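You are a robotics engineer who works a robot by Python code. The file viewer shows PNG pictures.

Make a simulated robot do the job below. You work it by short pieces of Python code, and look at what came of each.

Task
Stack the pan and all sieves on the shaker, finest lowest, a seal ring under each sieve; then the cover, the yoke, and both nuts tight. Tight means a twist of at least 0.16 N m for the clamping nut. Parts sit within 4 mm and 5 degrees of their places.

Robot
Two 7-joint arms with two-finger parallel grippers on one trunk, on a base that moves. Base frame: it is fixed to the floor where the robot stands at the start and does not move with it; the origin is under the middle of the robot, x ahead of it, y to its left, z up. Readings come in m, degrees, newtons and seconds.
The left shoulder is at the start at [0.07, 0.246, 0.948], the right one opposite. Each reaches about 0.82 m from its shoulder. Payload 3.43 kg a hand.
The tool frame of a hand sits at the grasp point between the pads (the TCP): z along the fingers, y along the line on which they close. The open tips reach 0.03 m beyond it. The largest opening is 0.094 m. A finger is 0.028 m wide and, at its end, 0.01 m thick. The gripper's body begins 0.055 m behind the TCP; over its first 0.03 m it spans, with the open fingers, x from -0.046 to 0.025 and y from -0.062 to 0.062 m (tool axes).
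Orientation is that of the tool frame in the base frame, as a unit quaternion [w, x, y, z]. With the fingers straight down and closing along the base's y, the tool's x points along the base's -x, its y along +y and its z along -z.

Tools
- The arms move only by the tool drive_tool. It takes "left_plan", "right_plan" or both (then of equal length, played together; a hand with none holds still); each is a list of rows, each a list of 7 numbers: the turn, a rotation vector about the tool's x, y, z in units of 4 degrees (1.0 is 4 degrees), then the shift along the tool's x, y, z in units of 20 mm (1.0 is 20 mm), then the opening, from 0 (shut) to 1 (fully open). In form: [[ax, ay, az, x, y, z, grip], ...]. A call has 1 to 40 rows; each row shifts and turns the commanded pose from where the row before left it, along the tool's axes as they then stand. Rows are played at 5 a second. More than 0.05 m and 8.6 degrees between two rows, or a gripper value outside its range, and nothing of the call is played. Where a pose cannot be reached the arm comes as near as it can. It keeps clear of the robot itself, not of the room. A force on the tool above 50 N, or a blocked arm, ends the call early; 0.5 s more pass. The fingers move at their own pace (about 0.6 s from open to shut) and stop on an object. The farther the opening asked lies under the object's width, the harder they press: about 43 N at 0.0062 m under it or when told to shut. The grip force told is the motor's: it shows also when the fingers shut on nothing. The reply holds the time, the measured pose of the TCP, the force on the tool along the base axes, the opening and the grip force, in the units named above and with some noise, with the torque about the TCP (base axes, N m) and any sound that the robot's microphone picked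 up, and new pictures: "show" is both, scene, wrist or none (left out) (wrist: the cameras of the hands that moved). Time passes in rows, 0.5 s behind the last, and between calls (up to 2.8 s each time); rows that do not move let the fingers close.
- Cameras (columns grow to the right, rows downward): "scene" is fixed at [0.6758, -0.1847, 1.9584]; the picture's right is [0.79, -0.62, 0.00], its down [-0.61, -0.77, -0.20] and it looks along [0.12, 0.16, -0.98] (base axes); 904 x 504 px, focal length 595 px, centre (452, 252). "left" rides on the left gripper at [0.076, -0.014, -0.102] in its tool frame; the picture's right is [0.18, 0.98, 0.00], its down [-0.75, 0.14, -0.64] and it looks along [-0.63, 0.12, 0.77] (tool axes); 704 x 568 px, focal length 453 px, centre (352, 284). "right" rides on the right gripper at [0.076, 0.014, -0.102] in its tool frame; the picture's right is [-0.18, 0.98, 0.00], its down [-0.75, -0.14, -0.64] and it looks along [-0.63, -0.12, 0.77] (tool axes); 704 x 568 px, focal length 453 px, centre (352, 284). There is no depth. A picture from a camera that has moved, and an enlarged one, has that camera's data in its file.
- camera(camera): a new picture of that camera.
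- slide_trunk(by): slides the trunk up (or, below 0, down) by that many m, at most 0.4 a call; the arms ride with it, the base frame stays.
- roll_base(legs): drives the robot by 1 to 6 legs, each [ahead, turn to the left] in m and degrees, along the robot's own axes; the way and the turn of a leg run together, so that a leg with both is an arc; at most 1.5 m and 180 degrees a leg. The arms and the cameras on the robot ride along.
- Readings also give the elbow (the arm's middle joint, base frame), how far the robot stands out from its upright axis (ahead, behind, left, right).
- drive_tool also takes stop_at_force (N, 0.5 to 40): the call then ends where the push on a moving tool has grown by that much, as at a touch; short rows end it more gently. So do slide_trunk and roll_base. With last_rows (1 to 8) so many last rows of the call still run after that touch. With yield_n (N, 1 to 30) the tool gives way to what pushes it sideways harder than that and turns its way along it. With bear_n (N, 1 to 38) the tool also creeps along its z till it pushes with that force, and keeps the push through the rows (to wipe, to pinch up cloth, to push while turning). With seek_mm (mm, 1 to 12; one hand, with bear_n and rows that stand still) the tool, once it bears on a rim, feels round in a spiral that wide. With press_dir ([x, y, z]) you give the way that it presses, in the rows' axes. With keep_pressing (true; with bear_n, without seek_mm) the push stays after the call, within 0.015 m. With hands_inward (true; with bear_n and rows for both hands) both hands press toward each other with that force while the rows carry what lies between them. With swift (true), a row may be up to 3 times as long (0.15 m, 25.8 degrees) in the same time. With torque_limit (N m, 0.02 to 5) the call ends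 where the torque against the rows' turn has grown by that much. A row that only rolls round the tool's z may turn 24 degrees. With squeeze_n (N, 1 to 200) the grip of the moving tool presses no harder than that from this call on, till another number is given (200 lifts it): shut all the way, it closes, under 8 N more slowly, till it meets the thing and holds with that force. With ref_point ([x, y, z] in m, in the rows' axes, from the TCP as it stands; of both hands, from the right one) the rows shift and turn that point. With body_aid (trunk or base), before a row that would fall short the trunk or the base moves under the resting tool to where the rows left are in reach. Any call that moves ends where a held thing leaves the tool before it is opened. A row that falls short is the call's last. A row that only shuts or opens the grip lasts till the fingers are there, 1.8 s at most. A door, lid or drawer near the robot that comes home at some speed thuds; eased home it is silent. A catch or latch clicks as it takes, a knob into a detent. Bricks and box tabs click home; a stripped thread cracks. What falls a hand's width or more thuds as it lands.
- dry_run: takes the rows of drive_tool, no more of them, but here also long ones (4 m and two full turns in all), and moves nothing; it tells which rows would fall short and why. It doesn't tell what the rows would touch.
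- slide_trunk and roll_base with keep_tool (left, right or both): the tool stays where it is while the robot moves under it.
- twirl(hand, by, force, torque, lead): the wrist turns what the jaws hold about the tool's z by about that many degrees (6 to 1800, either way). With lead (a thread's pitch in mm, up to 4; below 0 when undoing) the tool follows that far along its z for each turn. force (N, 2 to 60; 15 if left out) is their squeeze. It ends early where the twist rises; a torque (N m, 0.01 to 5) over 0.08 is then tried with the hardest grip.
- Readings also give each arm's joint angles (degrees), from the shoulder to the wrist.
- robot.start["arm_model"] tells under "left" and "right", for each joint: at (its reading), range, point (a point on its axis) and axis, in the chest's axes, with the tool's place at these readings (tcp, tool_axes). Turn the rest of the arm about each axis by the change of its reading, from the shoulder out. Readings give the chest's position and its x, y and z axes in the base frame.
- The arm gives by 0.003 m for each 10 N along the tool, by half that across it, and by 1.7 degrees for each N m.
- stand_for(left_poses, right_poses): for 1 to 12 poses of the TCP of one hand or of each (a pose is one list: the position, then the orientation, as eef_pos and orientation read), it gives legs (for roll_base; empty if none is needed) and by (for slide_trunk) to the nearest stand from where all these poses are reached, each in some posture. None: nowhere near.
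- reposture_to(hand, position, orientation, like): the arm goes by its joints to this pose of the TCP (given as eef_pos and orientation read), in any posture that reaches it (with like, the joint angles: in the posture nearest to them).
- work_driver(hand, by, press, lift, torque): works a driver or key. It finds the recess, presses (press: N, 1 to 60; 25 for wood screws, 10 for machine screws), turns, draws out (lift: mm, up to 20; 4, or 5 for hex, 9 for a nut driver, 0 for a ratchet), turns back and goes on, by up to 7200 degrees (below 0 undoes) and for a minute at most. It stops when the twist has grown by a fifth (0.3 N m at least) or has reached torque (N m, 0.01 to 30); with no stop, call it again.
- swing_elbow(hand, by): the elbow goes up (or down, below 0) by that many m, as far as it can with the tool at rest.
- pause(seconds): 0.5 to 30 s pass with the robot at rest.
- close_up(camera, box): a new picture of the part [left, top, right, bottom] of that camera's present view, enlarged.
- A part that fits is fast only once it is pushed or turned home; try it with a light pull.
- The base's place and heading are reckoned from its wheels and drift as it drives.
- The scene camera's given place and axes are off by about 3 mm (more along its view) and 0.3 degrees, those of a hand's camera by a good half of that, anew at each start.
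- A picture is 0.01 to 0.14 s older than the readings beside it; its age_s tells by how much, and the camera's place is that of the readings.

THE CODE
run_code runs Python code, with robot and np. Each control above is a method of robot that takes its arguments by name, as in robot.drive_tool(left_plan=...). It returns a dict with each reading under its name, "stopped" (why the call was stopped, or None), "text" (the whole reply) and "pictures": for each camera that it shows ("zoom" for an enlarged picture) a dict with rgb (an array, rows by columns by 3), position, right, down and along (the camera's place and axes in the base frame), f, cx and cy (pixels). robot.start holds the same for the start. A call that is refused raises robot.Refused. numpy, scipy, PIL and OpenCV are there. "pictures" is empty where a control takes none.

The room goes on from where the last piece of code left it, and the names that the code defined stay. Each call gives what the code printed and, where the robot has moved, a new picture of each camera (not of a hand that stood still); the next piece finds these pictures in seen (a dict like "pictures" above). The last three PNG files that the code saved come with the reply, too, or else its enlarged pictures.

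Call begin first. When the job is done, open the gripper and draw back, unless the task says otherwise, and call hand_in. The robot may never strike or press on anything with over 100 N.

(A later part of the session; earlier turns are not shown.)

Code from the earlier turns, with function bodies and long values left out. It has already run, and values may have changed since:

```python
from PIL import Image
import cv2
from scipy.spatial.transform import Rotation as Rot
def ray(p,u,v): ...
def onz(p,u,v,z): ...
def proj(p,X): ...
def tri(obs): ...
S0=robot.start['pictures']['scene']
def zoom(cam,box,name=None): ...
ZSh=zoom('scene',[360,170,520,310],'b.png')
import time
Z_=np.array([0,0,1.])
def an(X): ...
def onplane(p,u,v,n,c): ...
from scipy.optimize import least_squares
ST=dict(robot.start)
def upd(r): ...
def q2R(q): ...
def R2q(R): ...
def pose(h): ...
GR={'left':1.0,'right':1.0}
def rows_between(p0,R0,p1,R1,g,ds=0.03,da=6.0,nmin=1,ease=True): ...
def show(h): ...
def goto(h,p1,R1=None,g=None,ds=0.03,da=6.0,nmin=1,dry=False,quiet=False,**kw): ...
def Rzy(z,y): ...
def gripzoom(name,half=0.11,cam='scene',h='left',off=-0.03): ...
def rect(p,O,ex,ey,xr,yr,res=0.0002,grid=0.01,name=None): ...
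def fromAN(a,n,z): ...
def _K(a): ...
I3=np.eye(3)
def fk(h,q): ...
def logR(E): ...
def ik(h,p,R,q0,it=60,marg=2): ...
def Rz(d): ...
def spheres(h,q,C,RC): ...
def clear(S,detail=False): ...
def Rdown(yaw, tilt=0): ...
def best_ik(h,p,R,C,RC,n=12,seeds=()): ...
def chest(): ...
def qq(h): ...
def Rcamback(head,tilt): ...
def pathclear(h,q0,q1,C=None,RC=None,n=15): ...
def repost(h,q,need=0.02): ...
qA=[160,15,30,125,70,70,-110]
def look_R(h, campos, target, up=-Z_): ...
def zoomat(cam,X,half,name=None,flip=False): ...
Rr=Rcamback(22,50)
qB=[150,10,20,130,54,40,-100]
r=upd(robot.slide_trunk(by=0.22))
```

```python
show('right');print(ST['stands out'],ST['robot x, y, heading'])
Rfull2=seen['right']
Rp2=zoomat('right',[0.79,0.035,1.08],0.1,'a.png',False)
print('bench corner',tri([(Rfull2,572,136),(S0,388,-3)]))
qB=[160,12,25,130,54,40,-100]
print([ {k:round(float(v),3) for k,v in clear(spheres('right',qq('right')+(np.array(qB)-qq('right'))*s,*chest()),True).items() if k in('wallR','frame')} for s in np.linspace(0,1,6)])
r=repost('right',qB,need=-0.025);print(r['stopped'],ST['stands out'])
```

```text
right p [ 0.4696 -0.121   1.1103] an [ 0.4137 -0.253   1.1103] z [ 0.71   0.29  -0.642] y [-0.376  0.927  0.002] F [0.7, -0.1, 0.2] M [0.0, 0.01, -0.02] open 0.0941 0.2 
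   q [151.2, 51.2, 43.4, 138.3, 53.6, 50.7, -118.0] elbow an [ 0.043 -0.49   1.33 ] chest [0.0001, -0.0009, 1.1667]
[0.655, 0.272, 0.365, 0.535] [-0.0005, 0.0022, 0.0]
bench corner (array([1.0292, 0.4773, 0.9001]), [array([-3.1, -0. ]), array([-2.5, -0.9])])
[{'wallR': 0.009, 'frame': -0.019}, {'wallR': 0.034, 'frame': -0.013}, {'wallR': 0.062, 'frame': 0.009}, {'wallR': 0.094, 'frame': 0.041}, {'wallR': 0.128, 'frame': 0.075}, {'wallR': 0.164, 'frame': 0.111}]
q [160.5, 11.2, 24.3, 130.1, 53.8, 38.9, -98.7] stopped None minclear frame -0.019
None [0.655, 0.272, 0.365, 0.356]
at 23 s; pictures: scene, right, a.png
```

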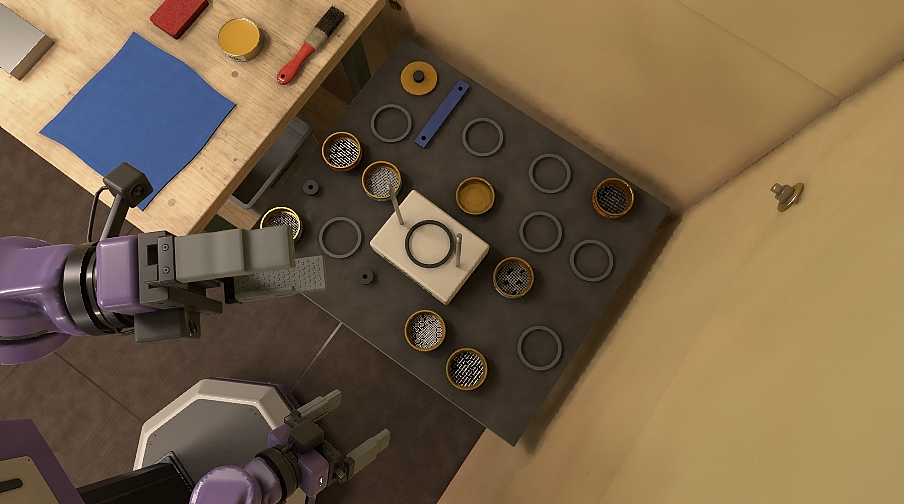

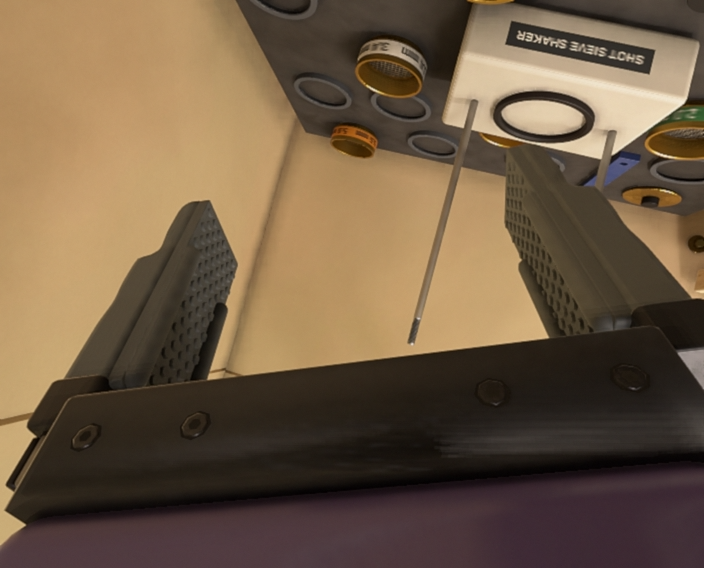

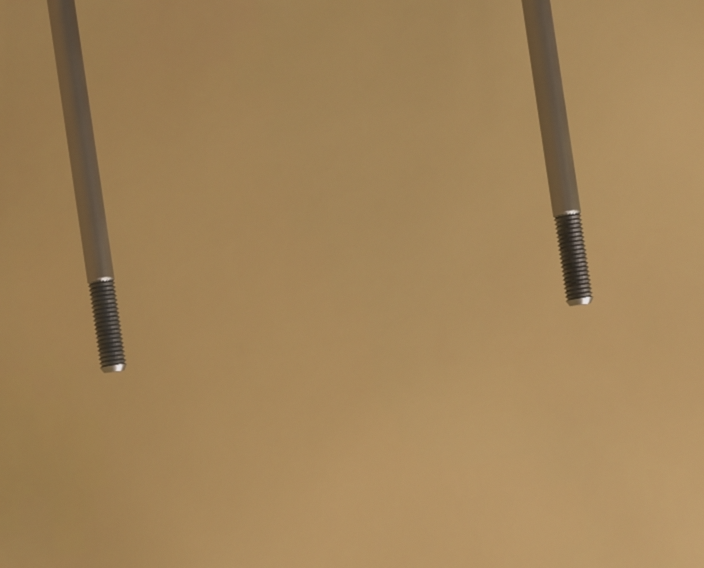

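```python
PL=tri([(Rp2,579.5,304.5),(ZSh,267,46)]);PR=tri([(Rp2,113.5,372),(ZSh,522,236)]);print(PL,PR,an(PL[0]),an(PR[0]),np.linalg.norm(PL[0]-PR[0]))
for q in [[115,3,5,133,30,25,-60],[70,0,0,133,0,25,-30]]:
    r=repost('right',q,need=0.02)
    if r is None or r['stopped']:break
print(ST['stands out'])
for q5 in [-120,-90,-60,0,60,90,120]:
    print(q5,fk('right',[15,0,0,130,q5,70,0])[0])
```

```text
(array([0.7769, 0.0984, 1.0949]), [array([1.4, 0. ]), array([0.7, 0.3])]) (array([ 0.8101, -0.0326,  1.0949]), [array([ 0.7, -0. ]), array([0.3, 0.2])]) [ 0.7717 -0.1331  1.0949] [ 0.7651 -0.268   1.0949] 0.13509850069908763
q [114.6, 2.7, 4.5, 132.8, 27.8, 25.0, -58.1] stopped None minclear frame 0.104
q [69.7, 0.5, 0.0, 132.6, 0.8, 25.1, -31.2] stopped None minclear frame 0.119
[0.655, 0.272, 0.366, 0.319]
-120 [-0.274  -0.0852 -0.1047]
-90 [-0.3097 -0.0916 -0.1813]
-60 [-0.3393 -0.1395 -0.2448]
0 [-0.3521 -0.3004 -0.2722]
60 [-0.2996 -0.4072 -0.1596]
90 [-0.2639 -0.4007 -0.083 ]
120 [-0.2343 -0.3529 -0.0195]
at 27 s; pictures: scene, right
```

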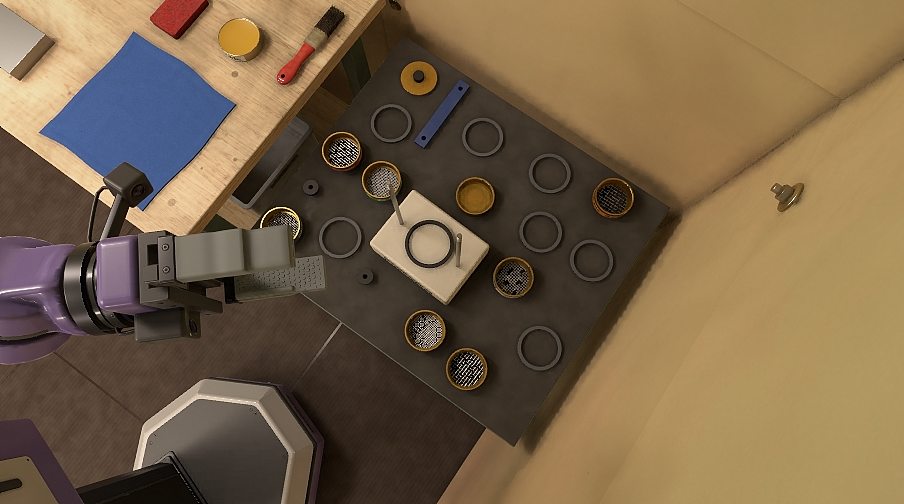

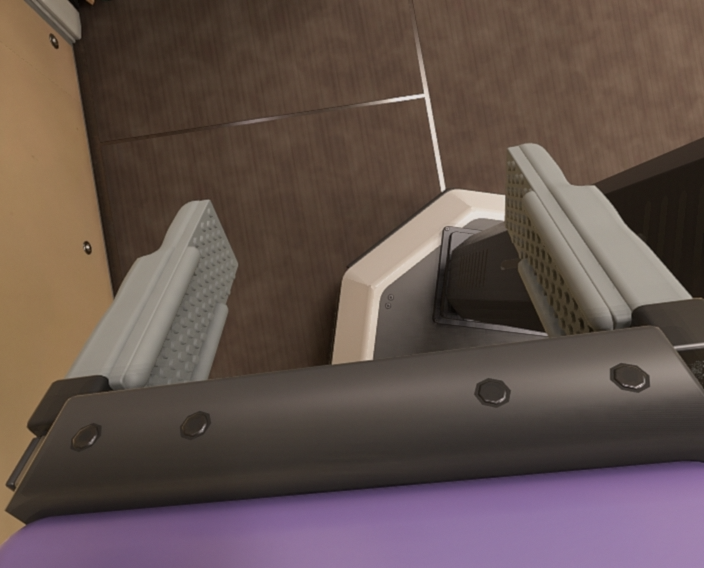

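```python
for q in [[40,0,0,115,-15,50,-10],[12,0,0,95,-30,95,0]]:
    print(fk('right',q)[0])
    r=repost('right',q,need=0.02)
    if r is None or r['stopped']:break
print(ST['stands out']);show('left')
C,RC=chest()
o=best_ik('left',fromAN(0.50,-0.05,1.15),Rdown(150,0),C,RC,n=20,seeds=[qq('left')])
for c,q in o: print(round(c,3),q.round(0))
```

```text
[-0.183  -0.2421 -0.517 ]
q [40.1, 0.5, 0.2, 115.2, -14.8, 49.8, -10.5] stopped None minclear frame 0.126
[-0.2394 -0.2418 -0.5491]
q [12.0, 0.3, 0.3, 95.1, -30.2, 95.2, -0.6] stopped None minclear frame 0.144
[0.655, 0.319, 0.365, 0.309]
left p [ 0.6212 -0.0406  1.5202] an [ 0.5822 -0.2204  1.5202] z [ 0.862 -0.507  0.002] y [-0.001  0.002  1.   ] F [0.3, -0.1, -0.4] M [0.0, -0.02, -0.03] open 0.094 0.1 
   q [141.8, 14.1, 74.2, 65.4, -85.4, -33.4, -34.6] elbow an [0.327 0.202 1.389] chest [0.0009, 0.0003, 1.1667]
0.26 [161.  -5.  20.  91.  22. -82.  31.]
0.26 [ 116.   31.   85.   91.  -25. -122.   90.]
0.26 [165. -18.   9.  91.  40. -84.  19.]
0.26 [146.  19.  46.  91.  -9. -93.  60.]
0.26 [146.  19.  46.  91.  -9. -93.  60.]
0.26 [164. -15.  11.  91.  35. -83.  22.]
0.26 [165. -18.   9.  91.  40. -84.  19.]
0.26 [ 122.   31.   78.   91.  -24. -115.   84.]
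0.26 [165. -18.   9.  91.  40. -84.  19.]
0.204 [ 92.  28. 115.  91.  25. 158. 163.]
at 30 s; pictures: scene, right
```

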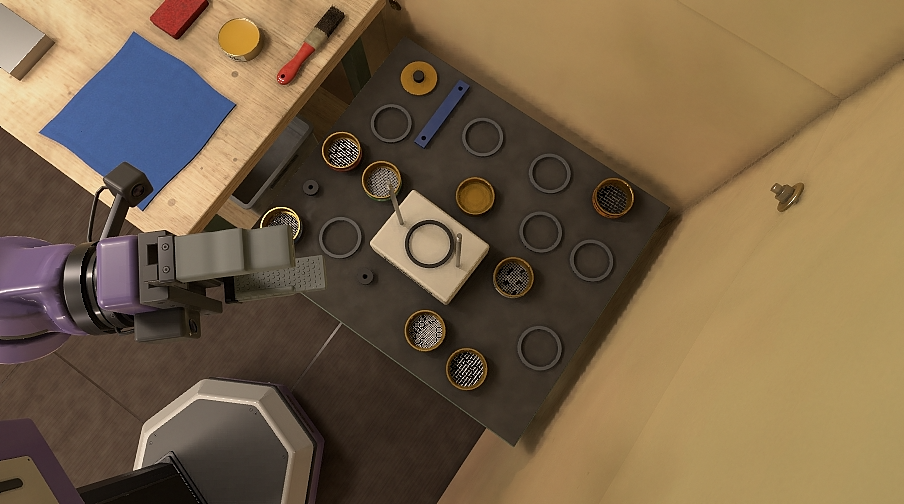

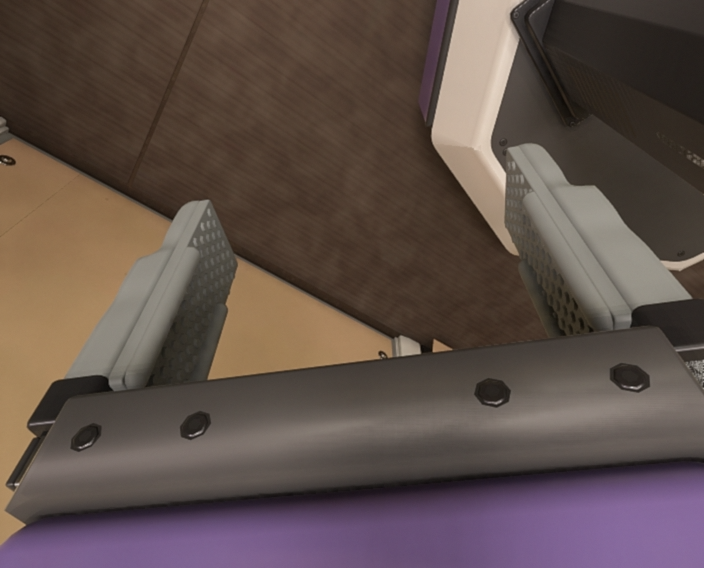

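```python
BENCHZ=0.92
print('bench corner',an(onz(seen['scene'],175,254,0.9)),an(onz(S0,215,213,0.9)),an(onz(S0,385,0,0.9)))
q,ok=ik('left',RC.T@(np.array([0.46,0.15,1.22])-C),RC.T@Rdown(163,0),[155,10,35,90,10,-90,50]);print(q,ok)
qm=(qq('left')+q)/2
repost('left',qm);repost('left',q);show('left')
r=upd(robot.roll_base(legs=[[0,-12.5],[0.2,0]]));print(r['text'])
```

```text
bench corner [0.4816 0.1612 0.9   ] [0.5828 0.1504 0.9   ] [1.1162 0.1513 0.9   ]
[166.5274  14.0987  28.3401  94.3362  10.4252 -96.6105  58.2678] True
q [152.8, 15.2, 53.2, 80.0, -39.6, -66.1, 13.2] stopped None minclear post0 0.331
q [165.0, 16.9, 31.3, 94.4, 7.6, -97.7, 61.3] stopped None minclear post0 0.309
left p [0.4584 0.1503 1.2205] an [0.4823 0.0097 1.2205] z [ 0.002 -0.002 -1.   ] y [ 0.002  1.    -0.002] F [-0.5, 0.0, -1.2] M [0.01, -0.03, 0.01] open 0.094 0.0 
   q [165.0, 16.9, 31.3, 94.4, 7.6, -97.7, 61.3] elbow an [0.25  0.256 1.432] chest [0.0008, 0.0001, 1.1673]
time_s: 36.1
left_eef_pos: [0.6703, 0.0022, 1.2203]
left_orientation: [0.0, 0.111, 0.994, -0.001]
left_contact_force: [-0.6, -0.7, 1.2]
left_moment: [-0.01, 0.0, -0.01]
left_opening: 0.094
left_gripper_force: 0.0
left_joint angles: [164.9, 16.9, 31.3, 94.3, 7.6, -97.8, 61.2]
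left_elbow: [0.4234, 0.2298, 1.4319]
right_eef_pos: [-0.0948, -0.2282, 0.6184]
right_orientation: [-0.032, 0.353, 0.935, 0.006]
right_contact_force: [-0.2, 0.2, 0.3]
right_moment: [-0.03, 0.02, 0.01]
right_opening: 0.0941
right_gripper_force: 0.1
right_joint angles: [12.1, 0.5, 0.5, 95.0, -30.2, 94.9, -0.2]
right_elbow: [0.2333, -0.3051, 0.8784]
trunk travel left (down, up): [-0.748, 0.092]
robot x, y, heading: [0.1883, -0.0435, -12.6]
stands out: [0.517, 0.319, 0.388, 0.309]
chest position: [0.1899, -0.0436, 1.1685]
chest axes: [[0.9757, -0.2192, 0.0008], [0.2192, 0.9757, 0.0], [-0.0008, 0.0001, 1.0]]
at 36 s; pictures: scene, right, left
```

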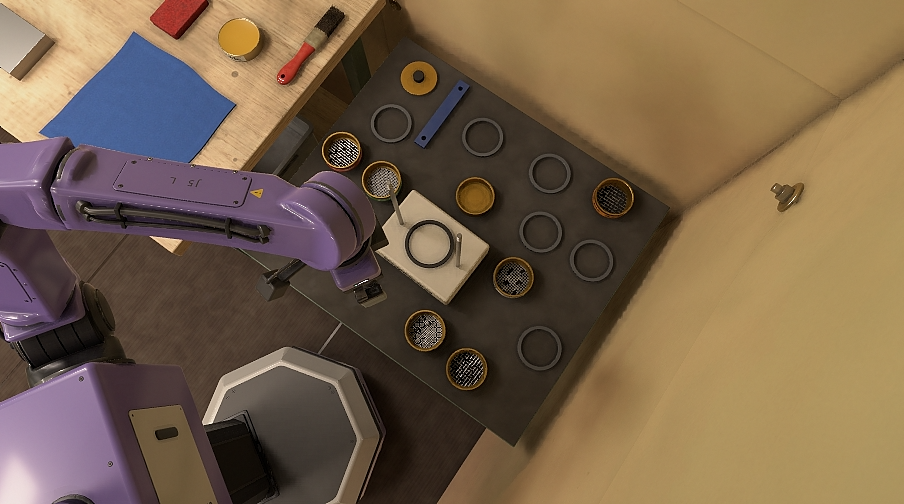

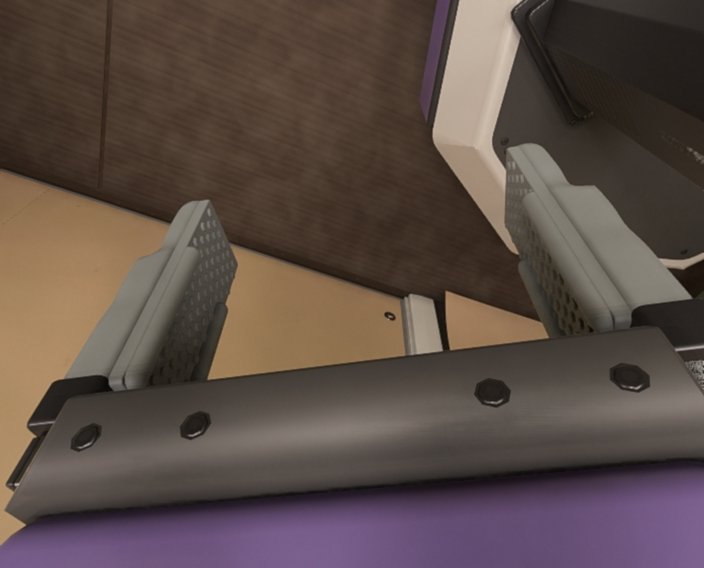

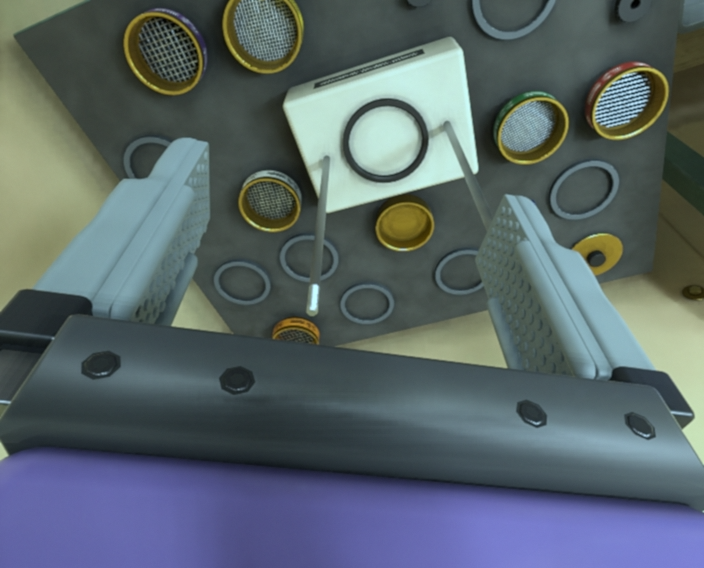

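```python
r=upd(robot.roll_base(legs=[[0.07,0],[0,-5]]));print(r['stopped'],ST['robot x, y, heading'])
C,RC=chest();print(an(C),an(C+RC@[.07,.246,0]));show('left')
```

```text
None [0.2575, -0.0576, -17.9]
[ 0.2309 -0.133   1.1691] [0.4287 0.0291 1.1691]
left p [ 0.7422 -0.0576  1.2197] an [ 0.6929 -0.2721  1.2197] z [ 0.  0. -1.] y [0.308 0.951 0.   ] F [0.2, -0.1, -0.2] M [0.01, -0.02, -0.04] open 0.094 0.1 
   q [164.9, 16.8, 31.2, 94.3, 7.6, -97.8, 61.2] elbow an [0.548 0.031 1.434] chest [0.2597, -0.0597, 1.1691]
at 38 s; pictures: scene, right, left
```

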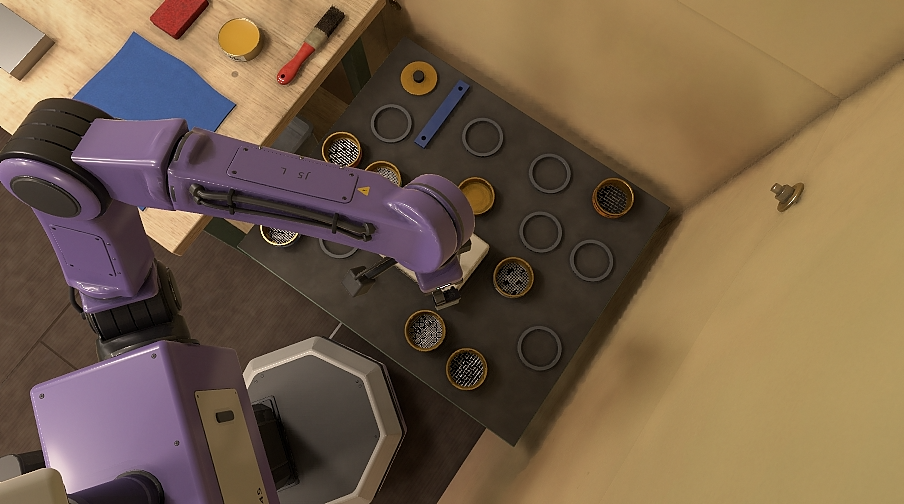

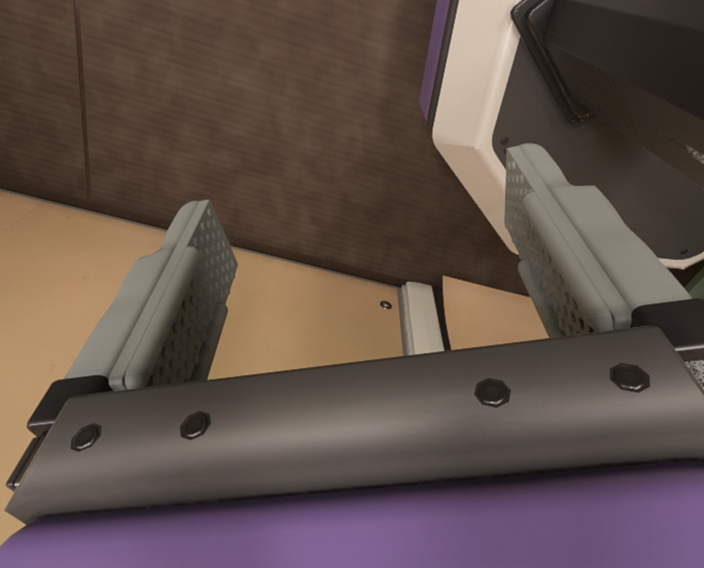

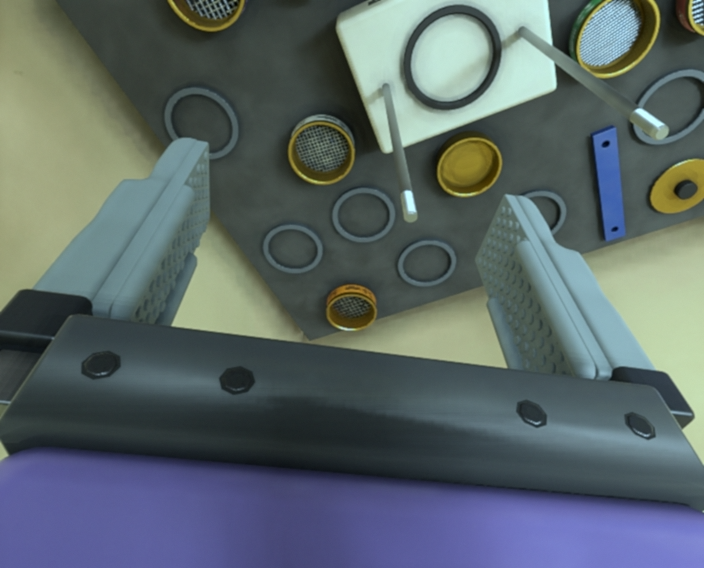

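```python
t0=time.time()
P=[];Q=[];CP=[];CA=[]
for i in range(8):
    r=robot.camera(camera='left');pc=r['pictures']['left'];CP.append(pc['position']);CA.append(pc['along'])
print(r['text'],r.keys(),time.time()-t0)
print(np.std(CP,0)*1000,np.std(CA,0))
t0=time.time()
for i in range(8):
    r=upd(robot.pause(seconds=0.5));P.append(r['left_eef_pos']);Q.append(r['left_orientation'])
print(time.time()-t0,np.array(P),np.array(Q),r['text'])
CP=[];CA=[]
for i in range(5):
    upd(robot.pause(seconds=0.5));pc=robot.camera(camera='left')['pictures']['left'];CP.append(pc['position']);CA.append(pc['along'])
    p,R=pose('left');print(R.T@(pc['position']-p),R.T@pc['along'],R.T@pc['right'])
print(np.array(CP),np.array(CA))
```

```text
taken dict_keys(['stopped', 'text', 'taken', 'pictures']) 9.81204080581665
[0. 0. 0.] [0. 0. 0.]
4.381582736968994 [[ 0.7417 -0.0572  1.2199]
 [ 0.7428 -0.0561  1.2213]
 [ 0.7428 -0.0561  1.2214]
 [ 0.7428 -0.0561  1.2214]
 [ 0.7428 -0.056   1.2214]
 [ 0.7428 -0.056   1.2214]
 [ 0.7427 -0.056   1.2214]
 [ 0.7428 -0.056   1.2214]] [[ 0.     0.156  0.988 -0.001]
 [ 0.     0.156  0.988 -0.001]
 [ 0.     0.156  0.988 -0.001]
 [ 0.     0.156  0.988 -0.001]
 [ 0.     0.156  0.988 -0.001]
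 [ 0.     0.156  0.988 -0.001]
 [ 0.     0.156  0.988 -0.001]
 [ 0.     0.156  0.988 -0.001]] time_s: 42.1
left_eef_pos: [0.7428, -0.056, 1.2214]
left_orientation: [0.0, 0.156, 0.988, -0.001]
left_contact_force: [-0.2, -0.2, 0.3]
left_mean force: [-0.2, 0.38, 0.24]
left_moment: [0.01, -0.03, 0.03]
left_opening: 0.094
left_gripper_force: 0.1
left_joint angles: [164.9, 16.8, 31.2, 94.3, 7.6, -97.8, 61.2]
left_elbow: [0.5153, 0.1901, 1.4338]
right_eef_pos: [-0.0429, -0.2167, 0.6194]
right_orientation: [-0.033, 0.394, 0.918, 0.008]
right_contact_force: [-0.6, 0.8, 1.0]
right_mean force: [0.23, -0.28, -0.14]
right_moment: [0.02, 0.0, -0.01]
right_opening: 0.0941
right_gripper_force: 0.0
right_joint angles: [12.1, 0.5, 0.5, 95.0, -30.2, 95.0, -0.2]
right_elbow: [0.2796, -0.3277, 0.8776]
trunk travel left (down, up): [-0.748, 0.092]
robot x, y, heading: [0.2575, -0.0576, -17.9]
stands out: [0.518, 0.318, 0.388, 0.309]
chest position: [0.2584, -0.0579, 1.1682]
chest axes: [[0.9522, -0.3054, 0.0], [0.3054, 0.9522, 0.0], [0.0, 0.0, 1.0]]
[ 0.0778 -0.015  -0.101 ] [-0.631   0.1183  0.7668] [ 0.1832  0.9831 -0.0008]
[ 0.0778 -0.015  -0.101 ] [-0.631   0.1183  0.7668] [ 0.1832  0.9831 -0.0008]
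[ 0.0778 -0.015  -0.101 ] [-0.631   0.1182  0.7668] [ 0.1831  0.9831 -0.0008]
[ 0.0777 -0.015  -0.101 ] [-0.6309  0.1183  0.7668] [ 0.1832  0.9831 -0.0008]
[ 0.0778 -0.015  -0.101 ] [-0.631   0.1183  0.7668] [ 0.1832  0.9831 -0.0008]
[[ 0.6642 -0.0461  1.3224]
 [ 0.6642 -0.0461  1.3224]
 [ 0.6642 -0.0461  1.3224]
 [ 0.6642 -0.0461  1.3224]
 [ 0.6642 -0.0461  1.3224]] [[ 0.6365 -0.0834 -0.7668]
 [ 0.6365 -0.0834 -0.7668]
 [ 0.6365 -0.0835 -0.7668]
 [ 0.6364 -0.0834 -0.7668]
 [ 0.6365 -0.0834 -0.7668]]
at 45 s; pictures: scene
```

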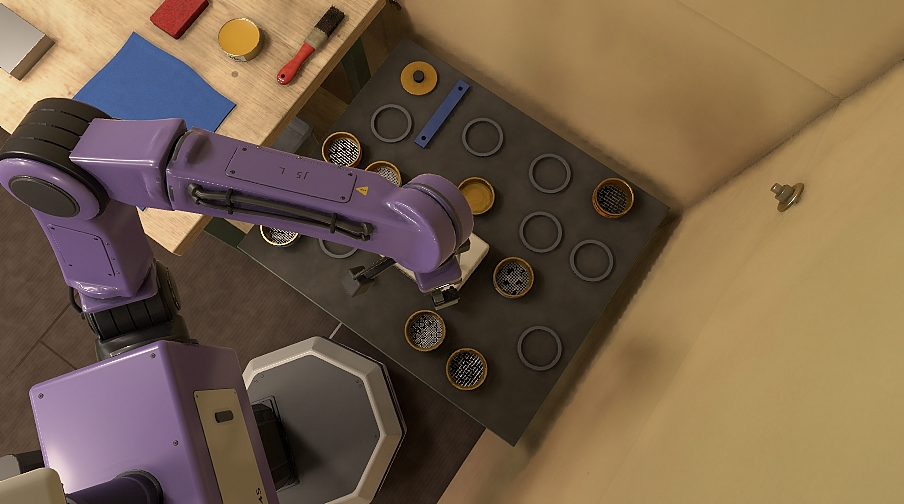

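```python
POSTS=[np.array([0.7717,-0.1331]),np.array([0.7651,-0.268])];PTOP=1.096
def predict(h,p1,R1,n=12):
    C,RC=chest();q=qq(h);p0,R0=pose(h);rv=Rot.from_matrix(R0.T@R1).as_rotvec();D={};okall=True
    for s in np.linspace(0,1,n+1)[1:]:
        q,ok=ik(h,RC.T@(p0+(p1-p0)*s-C),RC.T@R0@Rot.from_rotvec(rv*s).as_matrix(),q,marg=1);okall&=ok
        for k,v in clear(spheres(h,q,C,RC),True).items(): D[k]=min(D.get(k,9),round(float(v),3))
    return okall,q,D
class Halt(Exception):pass
def mv(p1,R1=None,g=None,need=0.015,h='left',ds=0.03,da=7,quiet=True,**kw):
    p1=np.array(p1,float)
    if R1 is None:R1=pose(h)[1]
    ok,q,D=predict(h,p1,R1)
    m=min(D.values())
    if not ok or m<need: raise Halt('predict ok=%s q=%s %s'%(ok,q.round(0),D))
    r=goto(h,p1,R1,g,ds=ds,da=da,quiet=quiet,**kw)
    if r['stopped']: raise Halt(r['text'])
    p,R=pose(h)
    if np.linalg.norm(p-p1)>0.005 or np.linalg.norm(logR(R@R1.T))>0.02: raise Halt('fell short\n'+r['text'])
    if not quiet: print('pred q',q.round(0),'got',qq(h).round(0),'clear',m,round(clear(spheres(h,qq(h),*chest())),3))
    return r
def settle(t=1.0): return upd(robot.pause(seconds=t))
mv(fromAN(0.945,0.028,1.16),Rdown(180),quiet=False)
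mv(fromAN(0.945,0.028,0.88),Rdown(180),quiet=False)
show('left')
for i in range(4): settle(0.5);print(ST['left_eef_pos'],ST['chest position'],ST['left_joint angles'])
```

```text
err mm [-1.1  1.4  2.1] deg [-0.24  0.08 -0.2 ]
pred q [ 159.   42.    0.   69.   -7. -102.   53.] got [ 158.   47.    7.   69.  -12. -107.   58.] clear 0.139 0.139
err mm [ 2.3  1.9 -2.3] deg [0.23 0.03 0.36]
pred q [129.  57.  11.  77. -37. -65.  47.] got [128.  56.  11.  76. -36. -64.  46.] clear 0.053 0.053
left p [0.8978 0.305  0.8777] an [0.9477 0.0292 0.8777] z [-0.001  0.004 -1.   ] y [-0.298  0.954  0.004] F [-0.4, 0.8, -0.5] M [-0.03, -0.01, -0.03] open 0.094 0.1 
   q [127.6, 56.2, 11.4, 76.1, -35.8, -64.4, 46.2] elbow an [0.687 0.141 1.247] chest [0.2597, -0.058, 1.1675]
[0.8976, 0.3049, 0.8777] [0.2596, -0.058, 1.1675] [127.7, 56.3, 11.3, 76.2, -35.9, -64.4, 46.3]
[0.8976, 0.3049, 0.8778] [0.2596, -0.058, 1.1675] [127.7, 56.3, 11.3, 76.2, -35.9, -64.4, 46.3]
[0.8976, 0.3049, 0.8778] [0.2596, -0.058, 1.1675] [127.7, 56.3, 11.3, 76.2, -35.9, -64.4, 46.3]
[0.8976, 0.3049, 0.8778] [0.2596, -0.058, 1.1675] [127.7, 56.3, 11.3, 76.2, -35.9, -64.4, 46.3]
at 53 s; pictures: scene, left
```

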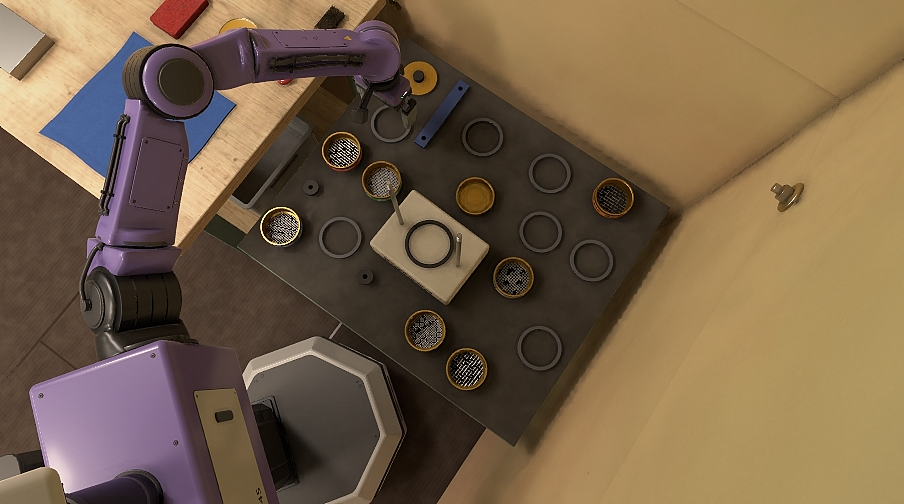

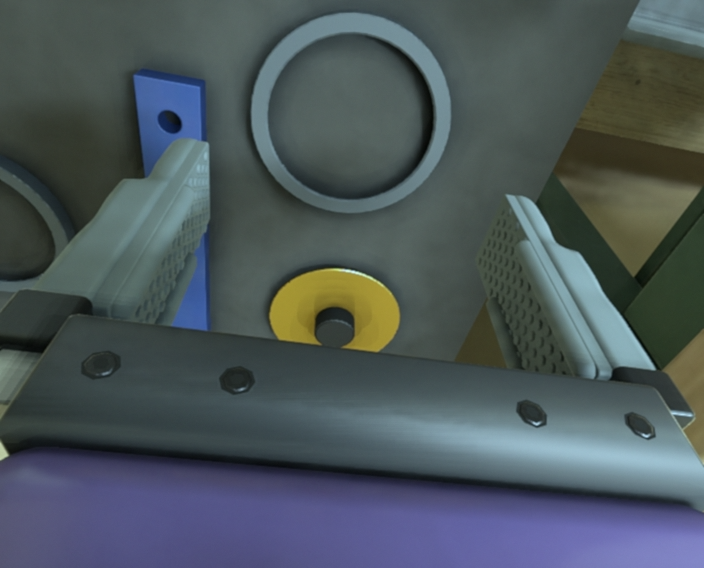

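```python
from scipy.ndimage import map_coordinates, gaussian_filter
def basis(n):
    n=np.array(n,float);n/=np.linalg.norm(n);e1=np.cross([0,1.,0] if abs(n[1])<0.9 else [1.,0,0],n);e1/=np.linalg.norm(e1);return e1,np.cross(n,e1),n
def circ(c,n,r,dz,ang):
    e1,e2,n=basis(n);rad=np.cos(ang)[:,None]*e1+np.sin(ang)[:,None]*e2
    return np.array(c)+n*dz+r*rad,rad
def prep(p):
    if '_g' not in p:
        im=p['rgb'].astype(float);p['_g']=gaussian_filter(im,(1.2,1.2,0))
    return p['_g']
def edges(p,c,n,feat,w,N=160,mask=None,thr=1.0):
    # feat: (r,dz,pol,side); pol=+1: brighter outside; side: 'all','near','far'; w in m
    r,dz,pol,side=feat[:4];G=prep(p);H,W=G.shape[:2]
    ang=np.linspace(0,2*np.pi,N,endpoint=False);X,rad=circ(c,n,r,dz,ang)
    vd=np.array(p['position'])-X;dist=np.linalg.norm(vd,axis=1);facing=(vd*rad).sum(1)/dist
    keep=np.ones(N,bool) if side=='all' else (facing>0.03 if side=='near' else facing<-0.03)
    uv=proj(p,X);t=proj(p,circ(c,n,r,dz,ang+1e-3)[0])-uv;nn=np.stack([t[:,1],-t[:,0]],1);nn/=np.linalg.norm(nn,axis=1)[:,None]
    nn*=np.sign((nn*(proj(p,X+rad*1e-3)-uv)).sum(1))[:,None]
    wp=max(3,w*p['f']/dist.mean());s=np.arange(-wp,wp+0.01,0.5)
    S=uv[:,None]+s[None,:,None]*nn[:,None]
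    keep&=(S[...,0].min(1)>2)&(S[...,0].max(1)<W-2)&(S[...,1].min(1)>2)&(S[...,1].max(1)<H-2)
    if mask is not None: keep&=mask(X)
    I=np.stack([map_coordinates(G[...,k],[S[...,1]-0.5,S[...,0]-0.5],order=1,mode='nearest') for k in range(3)],-1)
    d=(I[:,2:]-I[:,:-2]);g=np.linalg.norm(d,axis=2)/1.732 if pol==0 else pol*d.mean(2)
    k=g.argmax(1);keep&=(k>0)&(k<g.shape[1]-1)&(g.max(1)>thr);k=np.clip(k,1,g.shape[1]-2);i=np.arange(N)
    a,b,cc=g[i,k-1],g[i,k],g[i,k+1];off=np.clip(0.5*(a-cc)/np.minimum(a-2*b+cc,-1e-9),-1,1)
    pts=uv+(s[k+1]+off*0.5)[:,None]*nn
    return pts[keep]
def rays(p,uv):
    d=np.array(p['along'])+np.outer((uv[:,0]-p['cx'])/p['f'],p['right'])+np.outer((uv[:,1]-p['cy'])/p['f'],p['down']);return d
def circres(o,d,c,n,r,dz):
    n=np.array(n)/np.linalg.norm(n);cc=c+n*dz;t=((cc-o)@n)/(d@n);X=o+d*t[:,None];return np.linalg.norm(X-cc,axis=1)-r
def fitc(p,c,n,feats,free='xy',ws=(0.004,0.002,0.0008,0.0006),mask=None,freer=False,thr=1.0):
    c=np.array(c,float);n=np.array(n,float);feats=[list(f) for f in feats];o=np.array(p['position'])
    for w in ws:
        E=[edges(p,c,n,f,w,mask=mask,thr=thr) for f in feats];Ds=[rays(p,e) for e in E];e1,e2,n=basis(n)
        fr=free if w<=0.002 else 'xy'
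        def un(x):
            c2=c+e1*x[0]+e2*x[1]+(n*x[2] if 'z' in fr else 0);n2=n+(e1*x[3]+e2*x[4])*10 if 't' in fr else n
            return c2,n2/np.linalg.norm(n2),[f[0]+(x[5+i] if (freer and w<=0.002) else 0) for i,f in enumerate(feats)]
        def res(x):
            c2,n2,rs=un(x);return np.concatenate([circres(o,d,c2,n2,r,f[1]) for d,f,r in zip(Ds,feats,rs)]+[x*1e-3])*1000
        s=least_squares(res,np.zeros(5+len(feats)),loss='cauchy',f_scale=max(0.1,w*150),x_scale=1e-3)
        c,n,rs=un(s.x)
        for f,r in zip(feats,rs):f[0]=r
    rr=s.fun[:-(5+len(feats))]
    return dict(c=c,n=n,feats=feats,E=E,p=p,inl=int((np.abs(rr)<0.25).sum()),tot=len(rr),med=float(np.median(np.abs(rr))))
def draw(fits,name=None,flip=False):
    if isinstance(fits,dict):fits=[fits]
    p=fits[0]['p'];im=np.ascontiguousarray(p['rgb']).copy()
    for F in fits:
        for f,e in zip(F['feats'],F['E']):
            uv=proj(p,circ(F['c'],F['n'],f[0],f[1],np.linspace(0,2*np.pi,90,endpoint=False))[0])
            for u in uv: cv2.circle(im,(int(u[0]),int(u[1])),1,(255,0,0),-1)
            for u in e: cv2.circle(im,(int(u[0]),int(u[1])),0,(0,255,0),-1)
    if flip: im=im[::-1,::-1]
    if name: Image.fromarray(im).save(name)
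    return im
def rep(F,t=''): print(t,'c',F['c'],'an',an(F['c']),'tilt',np.degrees(F['n'][:2]).round(2),'r',[round(f[0]*1000,2) for f in F['feats']],'inl',F['inl'],'/',F['tot'],'med %.3f'%F['med'])
LAST={}
def campose(cam='left'):
    # camera data without a new picture
    p,R=pose('left');return dict(position=p+R@CAMT,right=R@CAMR[:,0],down=R@CAMR[:,1],along=R@CAMR[:,2],f=452.8,cx=352.,cy=284.)
pc=seen['left'];p,R=pose('left');CAMT=R.T@(pc['position']-p);CAMR=R.T@np.array([pc['right'],pc['down'],pc['along']]).T;print(CAMT,CAMR)
def lz(X,half=0.06):
    S=campose();c=proj(S,X);d=(np.array(X)-S['position'])@S['along'];w=half*S['f']/d;wy=w*568/704
    w=min(w,352);wy=min(wy,284);c=np.clip(c,[w,wy],[704-w,568-wy])
    return zoom('left',[c[0]-w,c[1]-wy,c[0]+w,c[1]+wy])
c0=onz(pc,351,112,0.787);print(c0)
pz=lz(c0);print({k:v for k,v in pz.items() if k!='rgb'})
RING=[(0.0425,0,-1,'all'),(0.0355,0,1,'all')]
F=fitc(pz,c0,Z_,RING,freer=True);rep(F);draw(F,'a.png')
F=fitc(pz,c0,Z_,RING,free='xyt',freer=True);rep(F)
```

```text
[ 0.0771 -0.017  -0.1014] [[ 0.1851 -0.7533 -0.6311]
 [ 0.9827  0.1419  0.1189]
 [ 0.0001 -0.6422  0.7666]]
[0.8881 0.2971 0.787 ]
{'position': array([0.8291, 0.2653, 0.9791]), 'right': array([-0.4699,  0.8827,  0.0037]), 'down': array([0.677 , 0.3577, 0.6432]), 'along': array([ 0.5664,  0.3048, -0.7657]), 'f': 1115.7, 'cx': 354.3, 'cy': 699.8, 'age_s': 0.033}
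 c [0.8937 0.3    0.787 ] an [0.9423 0.0256 0.787 ] tilt [0. 0.] r [np.float64(42.54), np.float64(35.49)] inl 319 / 320 med 0.044
 c [0.8936 0.3    0.787 ] an [0.9423 0.0256 0.787 ] tilt [-0.22 -0.  ] r [np.float64(42.52), np.float64(35.46)] inl 320 / 320 med 0.045
at 53 s; pictures: a.png
```

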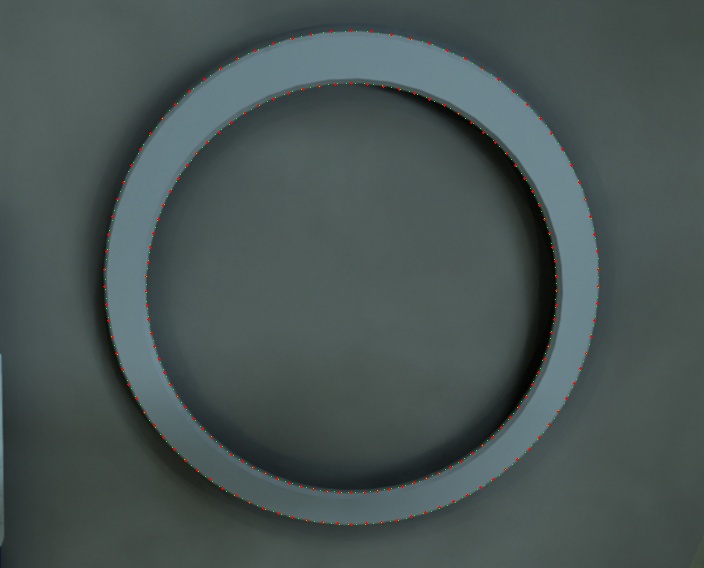

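```python
NOMT=np.array([0.076,-0.014,-0.102])
def camR(pc):
    M=np.array([pc['right'],pc['down'],pc['along']]).T;u,_,vt=np.linalg.svd(M);return u@vt
CAMR=np.array([[0.1843,-0.7533,-0.6312],[0.9829,0.1413,0.1184],[0,-0.6422,0.7666]]);u,_,vt=np.linalg.svd(CAMR);CAMR=u@vt;CAMT=NOMT.copy()
def tool_from_cam(pc):
    R=camR(pc)@CAMR.T;return np.array(pc['position'])-R@CAMT,R
CMD=list(tool_from_cam(pz));print(CMD,pose('left'))
def goto(h,p1,R1=None,g=None,ds=0.03,da=6.0,nmin=1,dry=False,quiet=True,tail=0,**kw):
    assert h=='left'
    p0,R0=CMD
    if R1 is None:R1=R0
    if g is None:g=GR[h]
    p1=np.array(p1,float)
    rows=rows_between(p0,R0,p1,R1,g,ds,da,nmin)+[[0,0,0,0,0,0,g]]*tail
    if dry:
        t=robot.dry_run(**{h+'_plan':rows[:40]})['text'];print(t);return t
    GR[h]=g
    for i in range(0,len(rows),40):
        r=upd(robot.drive_tool(**{h+'_plan':rows[i:i+40]},**kw))
        if r['stopped']: print('STOPPED',r['stopped']);break
    p,R=pose(h)
    if r['stopped'] or np.linalg.norm(p-p1)>0.007: CMD[:]=[p,R]
    else: CMD[:]=[p1,R1]
    if not quiet: print('err mm',((p-p1)*1000).round(1),'deg',np.degrees(logR(R@R1.T)).round(2))
    return r
def mv(p1,R1=None,g=None,need=0.015,h='left',ds=0.03,da=7,quiet=True,**kw):
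    p1=np.array(p1,float)
    if R1 is None:R1=CMD[1]
    ok,q,D=predict(h,p1,R1)
    m=min(D.values())
    if not ok or m<need: raise Halt('predict ok=%s q=%s %s'%(ok,q.round(0),D))
    r=goto(h,p1,R1,g,ds=ds,da=da,quiet=quiet,**kw)
    if r['stopped']: raise Halt(r['text'])
    p,R=pose(h)
    if np.linalg.norm(p-p1)>0.007 or np.linalg.norm(logR(R@R1.T))>0.025: raise Halt('fell short\n'+r['text'])
    if not quiet: print('pred q',q.round(0),'got',qq(h).round(0),'clear',m,round(clear(spheres(h,qq(h),*chest())),3))
    return r
cr=np.array([0.8937,0.3,0.787]);CAL=[]
for yaw,z,dx in [(180,0.85,0),(180,0.83,0),(225,0.84,0),(270,0.84,0),(315,0.84,0),(270,0.88,0),(180,0.88,0),(135,0.88,0),(180,0.85,0)]:
    mv([cr[0],cr[1],z],Rdown(yaw),tail=2)
    pz=lz(cr);F=fitc(pz,cr,Z_,RING,free='xyzt')
    pt,Rt_=tool_from_cam(pz);p,R=pose('left')
    CAL.append(dict(F=F,cmd=[CMD[0].copy(),CMD[1].copy()],read=(p,R),cam=(pt,Rt_),q=qq('left')))
    print(yaw,z,'ring',F['c'],np.degrees(F['n'][:2]).round(2),F['inl'],'| cam-cmd',((pt-CMD[0])*1e3).round(1),np.degrees(logR(Rt_@CMD[1].T)).round(2),'| read-cmd',((p-CMD[0])*1e3).round(1),np.degrees(logR(R@CMD[1].T)).round(2))
show('left')
```

```text
[array([0.8974, 0.3018, 0.8772]), array([[-0.9542, -0.2992, -0.0006],
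       [-0.2992,  0.9542,  0.0039],
       [-0.0006,  0.0039, -1.    ]])] (array([0.8976, 0.3049, 0.8778]), array([[-0.9544, -0.2984, -0.0006],
       [-0.2984,  0.9544,  0.004 ],
       [-0.0006,  0.004 , -1.    ]]))
180 0.85 ring [0.8931 0.3017 0.7878] [-0.23 -0.08] 318 | cam-cmd [1.  0.9 2.8] [ 0.31  0.11 -0.07] | read-cmd [2.8 1.9 1.3] [ 0.21  0.15 -0.09]
180 0.83 ring [0.8941 0.3014 0.7874] [-0.45 -0.05] 299 | cam-cmd [ 0.9 -0.1  3.1] [ 0.32  0.14 -0.1 ] | read-cmd [1.3 1.1 3.6] [ 0.21  0.15 -0.09]
225 0.84 ring [0.8941 0.3015 0.7863] [ 0.04 -0.15] 310 | cam-cmd [-1.2  0.8 -0.3] [ 0.02 -0.05 -0.08] | read-cmd [-2.2  1.2  0.5] [ 0.    0.   -0.15]
270 0.84 ring [0.8942 0.3008 0.7864] [ 0.15 -0.27] 320 | cam-cmd [-1.2  0.9  0.2] [-0.04  0.06 -0.12] | read-cmd [-2.   1.3  0.7] [-0.02  0.16 -0.17]
315 0.84 ring [0.8939 0.3008 0.7858] [ 0.5  -0.42] 303 | cam-cmd [-1.5  1.5 -0.1] [-0.04 -0.01 -0.14] | read-cmd [-1.2  0.6  0.1] [-0.14 -0.08 -0.13]
270 0.88 ring [0.8944 0.3013 0.7873] [ 0.2  -0.24] 306 | cam-cmd [-0.7  2.5  0.5] [ 0.18  0.09 -0.2 ] | read-cmd [-0.6  1.3  0.3] [ 0.14  0.18 -0.17]
180 0.88 ring [0.8926 0.3015 0.7875] [-0.15 -0.02] 320 | cam-cmd [-1.5  0.5  0.4] [ 0.09 -0.21 -0.24] | read-cmd [0.4 1.7 0.3] [ 0.05 -0.34 -0.09]
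135 0.88 ring [0.8943 0.3031 0.7876] [-0.13  0.05] 315 | cam-cmd [-1.9  1.8  0.3] [-0.04 -0.22 -0.16] | read-cmd [-1.6  1.4  0.2] [-0.06 -0.22 -0.02]
180 0.85 ring [0.8931 0.3011 0.7862] [-0.19 -0.03] 314 | cam-cmd [-2.1  1.1 -0.4] [-0.05  0.05  0.08] | read-cmd [-1.   1.3 -0.2] [ 0.02 -0.11  0.02]
left p [0.8927 0.3013 0.8498] an [0.9418 0.0271 0.8498] z [ 0.002  0.    -1.   ] y [-0.293  0.956 -0.   ] F [0.5, -0.9, -0.4] M [-0.01, -0.03, -0.04] open 0.094 0.0 
   q [123.8, 56.0, 11.8, 76.1, -36.4, -60.1, 44.5] elbow an [0.69  0.138 1.237] chest [0.2593, -0.0587, 1.1672]
at 72 s; pictures: scene, left, 129_zoom.png, 131_zoom.png, 133_zoom.png
```

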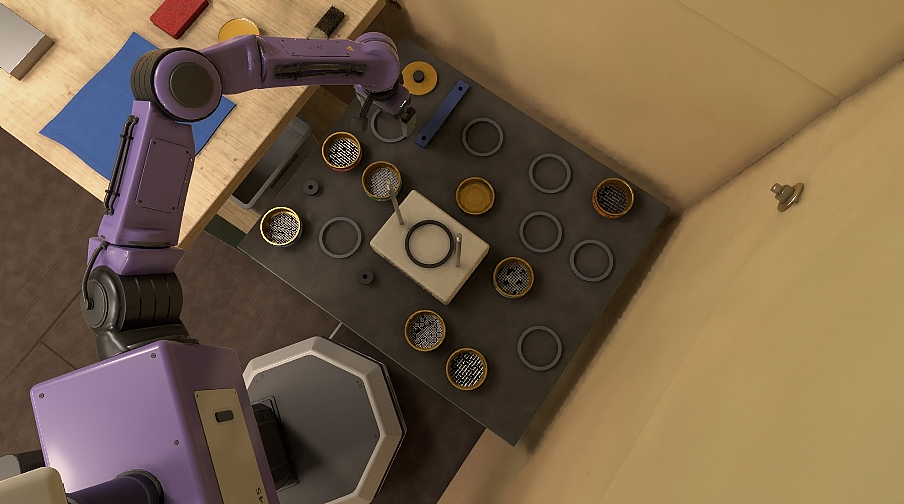

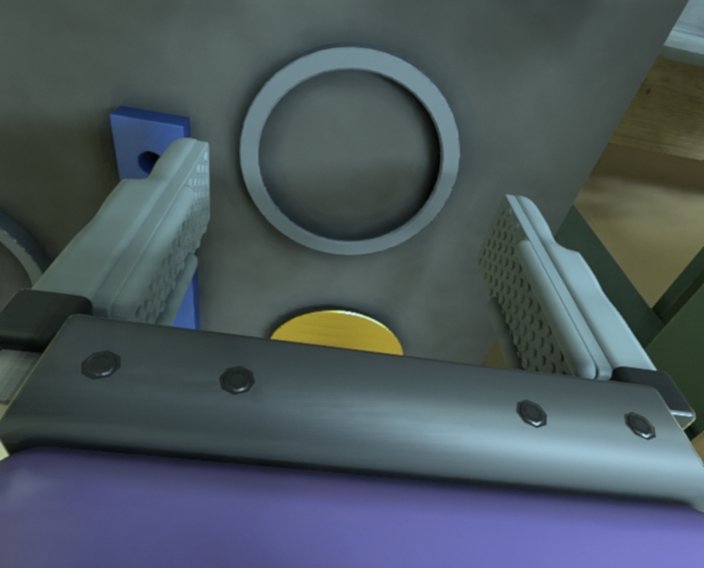

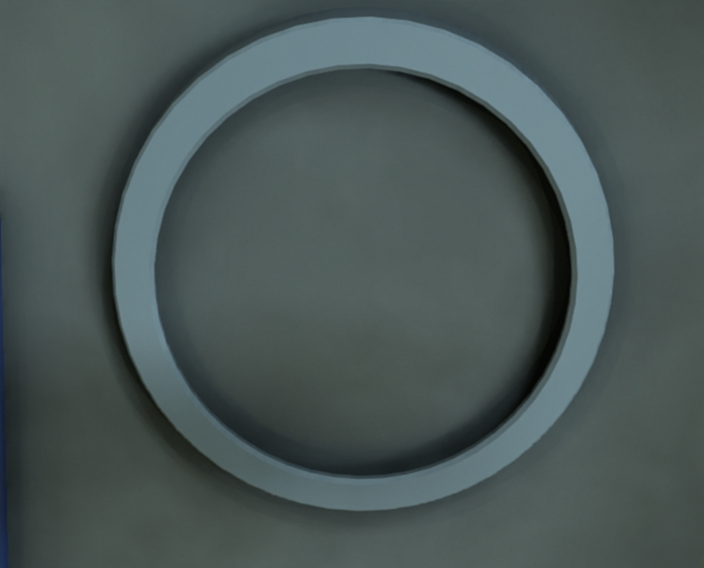

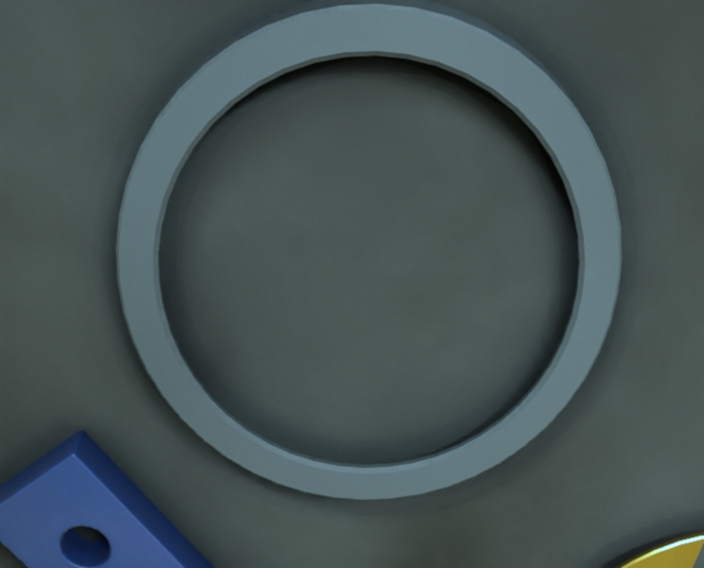

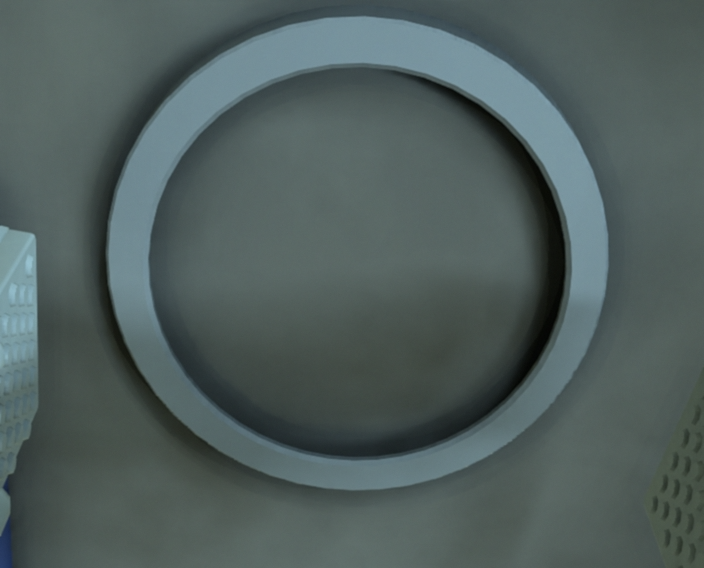

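```python
def intool(F):
    pt,Rt_=tool_from_cam(F['p']);return Rt_.T@(F['c']-pt),Rt_.T@F['n']
for key in ['cmd','read','cam']:
    A=[];b=[]
    for d in CAL:
        ct,nt=intool(d['F']);p,R=d[key];A.append(np.hstack([I3,-R[:,:2]]));b.append(p+R@ct)
    x=np.linalg.lstsq(np.vstack(A),np.concatenate(b),rcond=None)[0]
    print(key,x[:3],'delta mm',x[3:]*1e3);print(((np.concatenate(b)-np.vstack(A)@x).reshape(-1,3)*1e3).round(2).T)
print([ (intool(d['F'])[0]*1e3).round(1).tolist() for d in CAL])
print([ np.degrees(intool(d['F'])[1][:2]).round(2).tolist() for d in CAL])
# finger tips in the picture
S=robot.camera(camera='left')['pictures']['left'];pt,Rt_=tool_from_cam(S)
for sgn,uv in [(-1,[(207,142),(209,218)]),(1,[(505,196),(476,260)])]:
    for u in uv: print(sgn,(Rt_.T@(onplane(S,*u,Rt_[:,1],pt@Rt_[:,1]+sgn*0.047)-pt)*1e3).round(1))
ZF1=zoom('left',[150,125,270,240],'a.png');ZF2=zoom('left',[440,180,560,295],'b.png')
```

```text
cmd [0.8953 0.3005 0.7862] delta mm [-0.9998 -0.6484]
[[-1.95 -0.87  0.95  0.38 -0.5   0.25 -0.39  1.07  1.05]
 [-0.32  0.5   0.83  0.61 -0.13 -0.8   0.12 -0.1  -0.71]
 [-1.17 -1.94  0.32  0.03 -0.28  0.66  0.88  1.11  0.4 ]]
read [0.8948 0.3012 0.787 ] delta mm [-0.1555 -1.2934]
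[[ 0.54  0.17 -0.6  -0.43 -0.09  0.69  0.42 -0.74  0.04]
 [ 0.23  0.18  0.25  0.53 -0.21 -0.63  0.32  0.32 -0.98]
 [-0.63  0.9   0.07 -0.04 -0.93  0.2   0.43  0.56 -0.56]]
cam [0.8942 0.3016 0.7869] delta mm [-0.6505 -0.2989]
[[-0.31  0.64  0.51  0.1  -0.68  0.33 -0.8   0.54 -0.33]
 [-0.03 -0.33  0.29 -0.16 -0.29  0.39 -0.21  0.93 -0.59]
 [ 0.87  0.47 -0.66 -0.51 -1.13  0.4   0.57  0.69 -0.72]]
[[1.3, 0.9, 65.0], [0.0, 1.3, 45.7], [-1.3, -1.0, 53.5], [0.6, -1.6, 53.8], [1.8, -0.2, 54.1], [1.9, -1.0, 93.1], [-0.4, 0.8, 92.9], [-1.2, 2.2, 92.7], [-1.5, -0.4, 63.4]]
[[0.26, 0.32], [0.49, 0.43], [0.08, -0.14], [0.32, 0.0], [0.66, 0.17], [0.1, -0.09], [-0.08, 0.05], [-0.07, 0.05], [0.25, -0.0]]
-1 [ 13.8 -47.   30.7]
-1 [-14.  -47.   31.5]
1 [15.1 47.  26.5]
1 [-10.8  47.   26.5]
at 72 s; pictures: a.png, b.png
```

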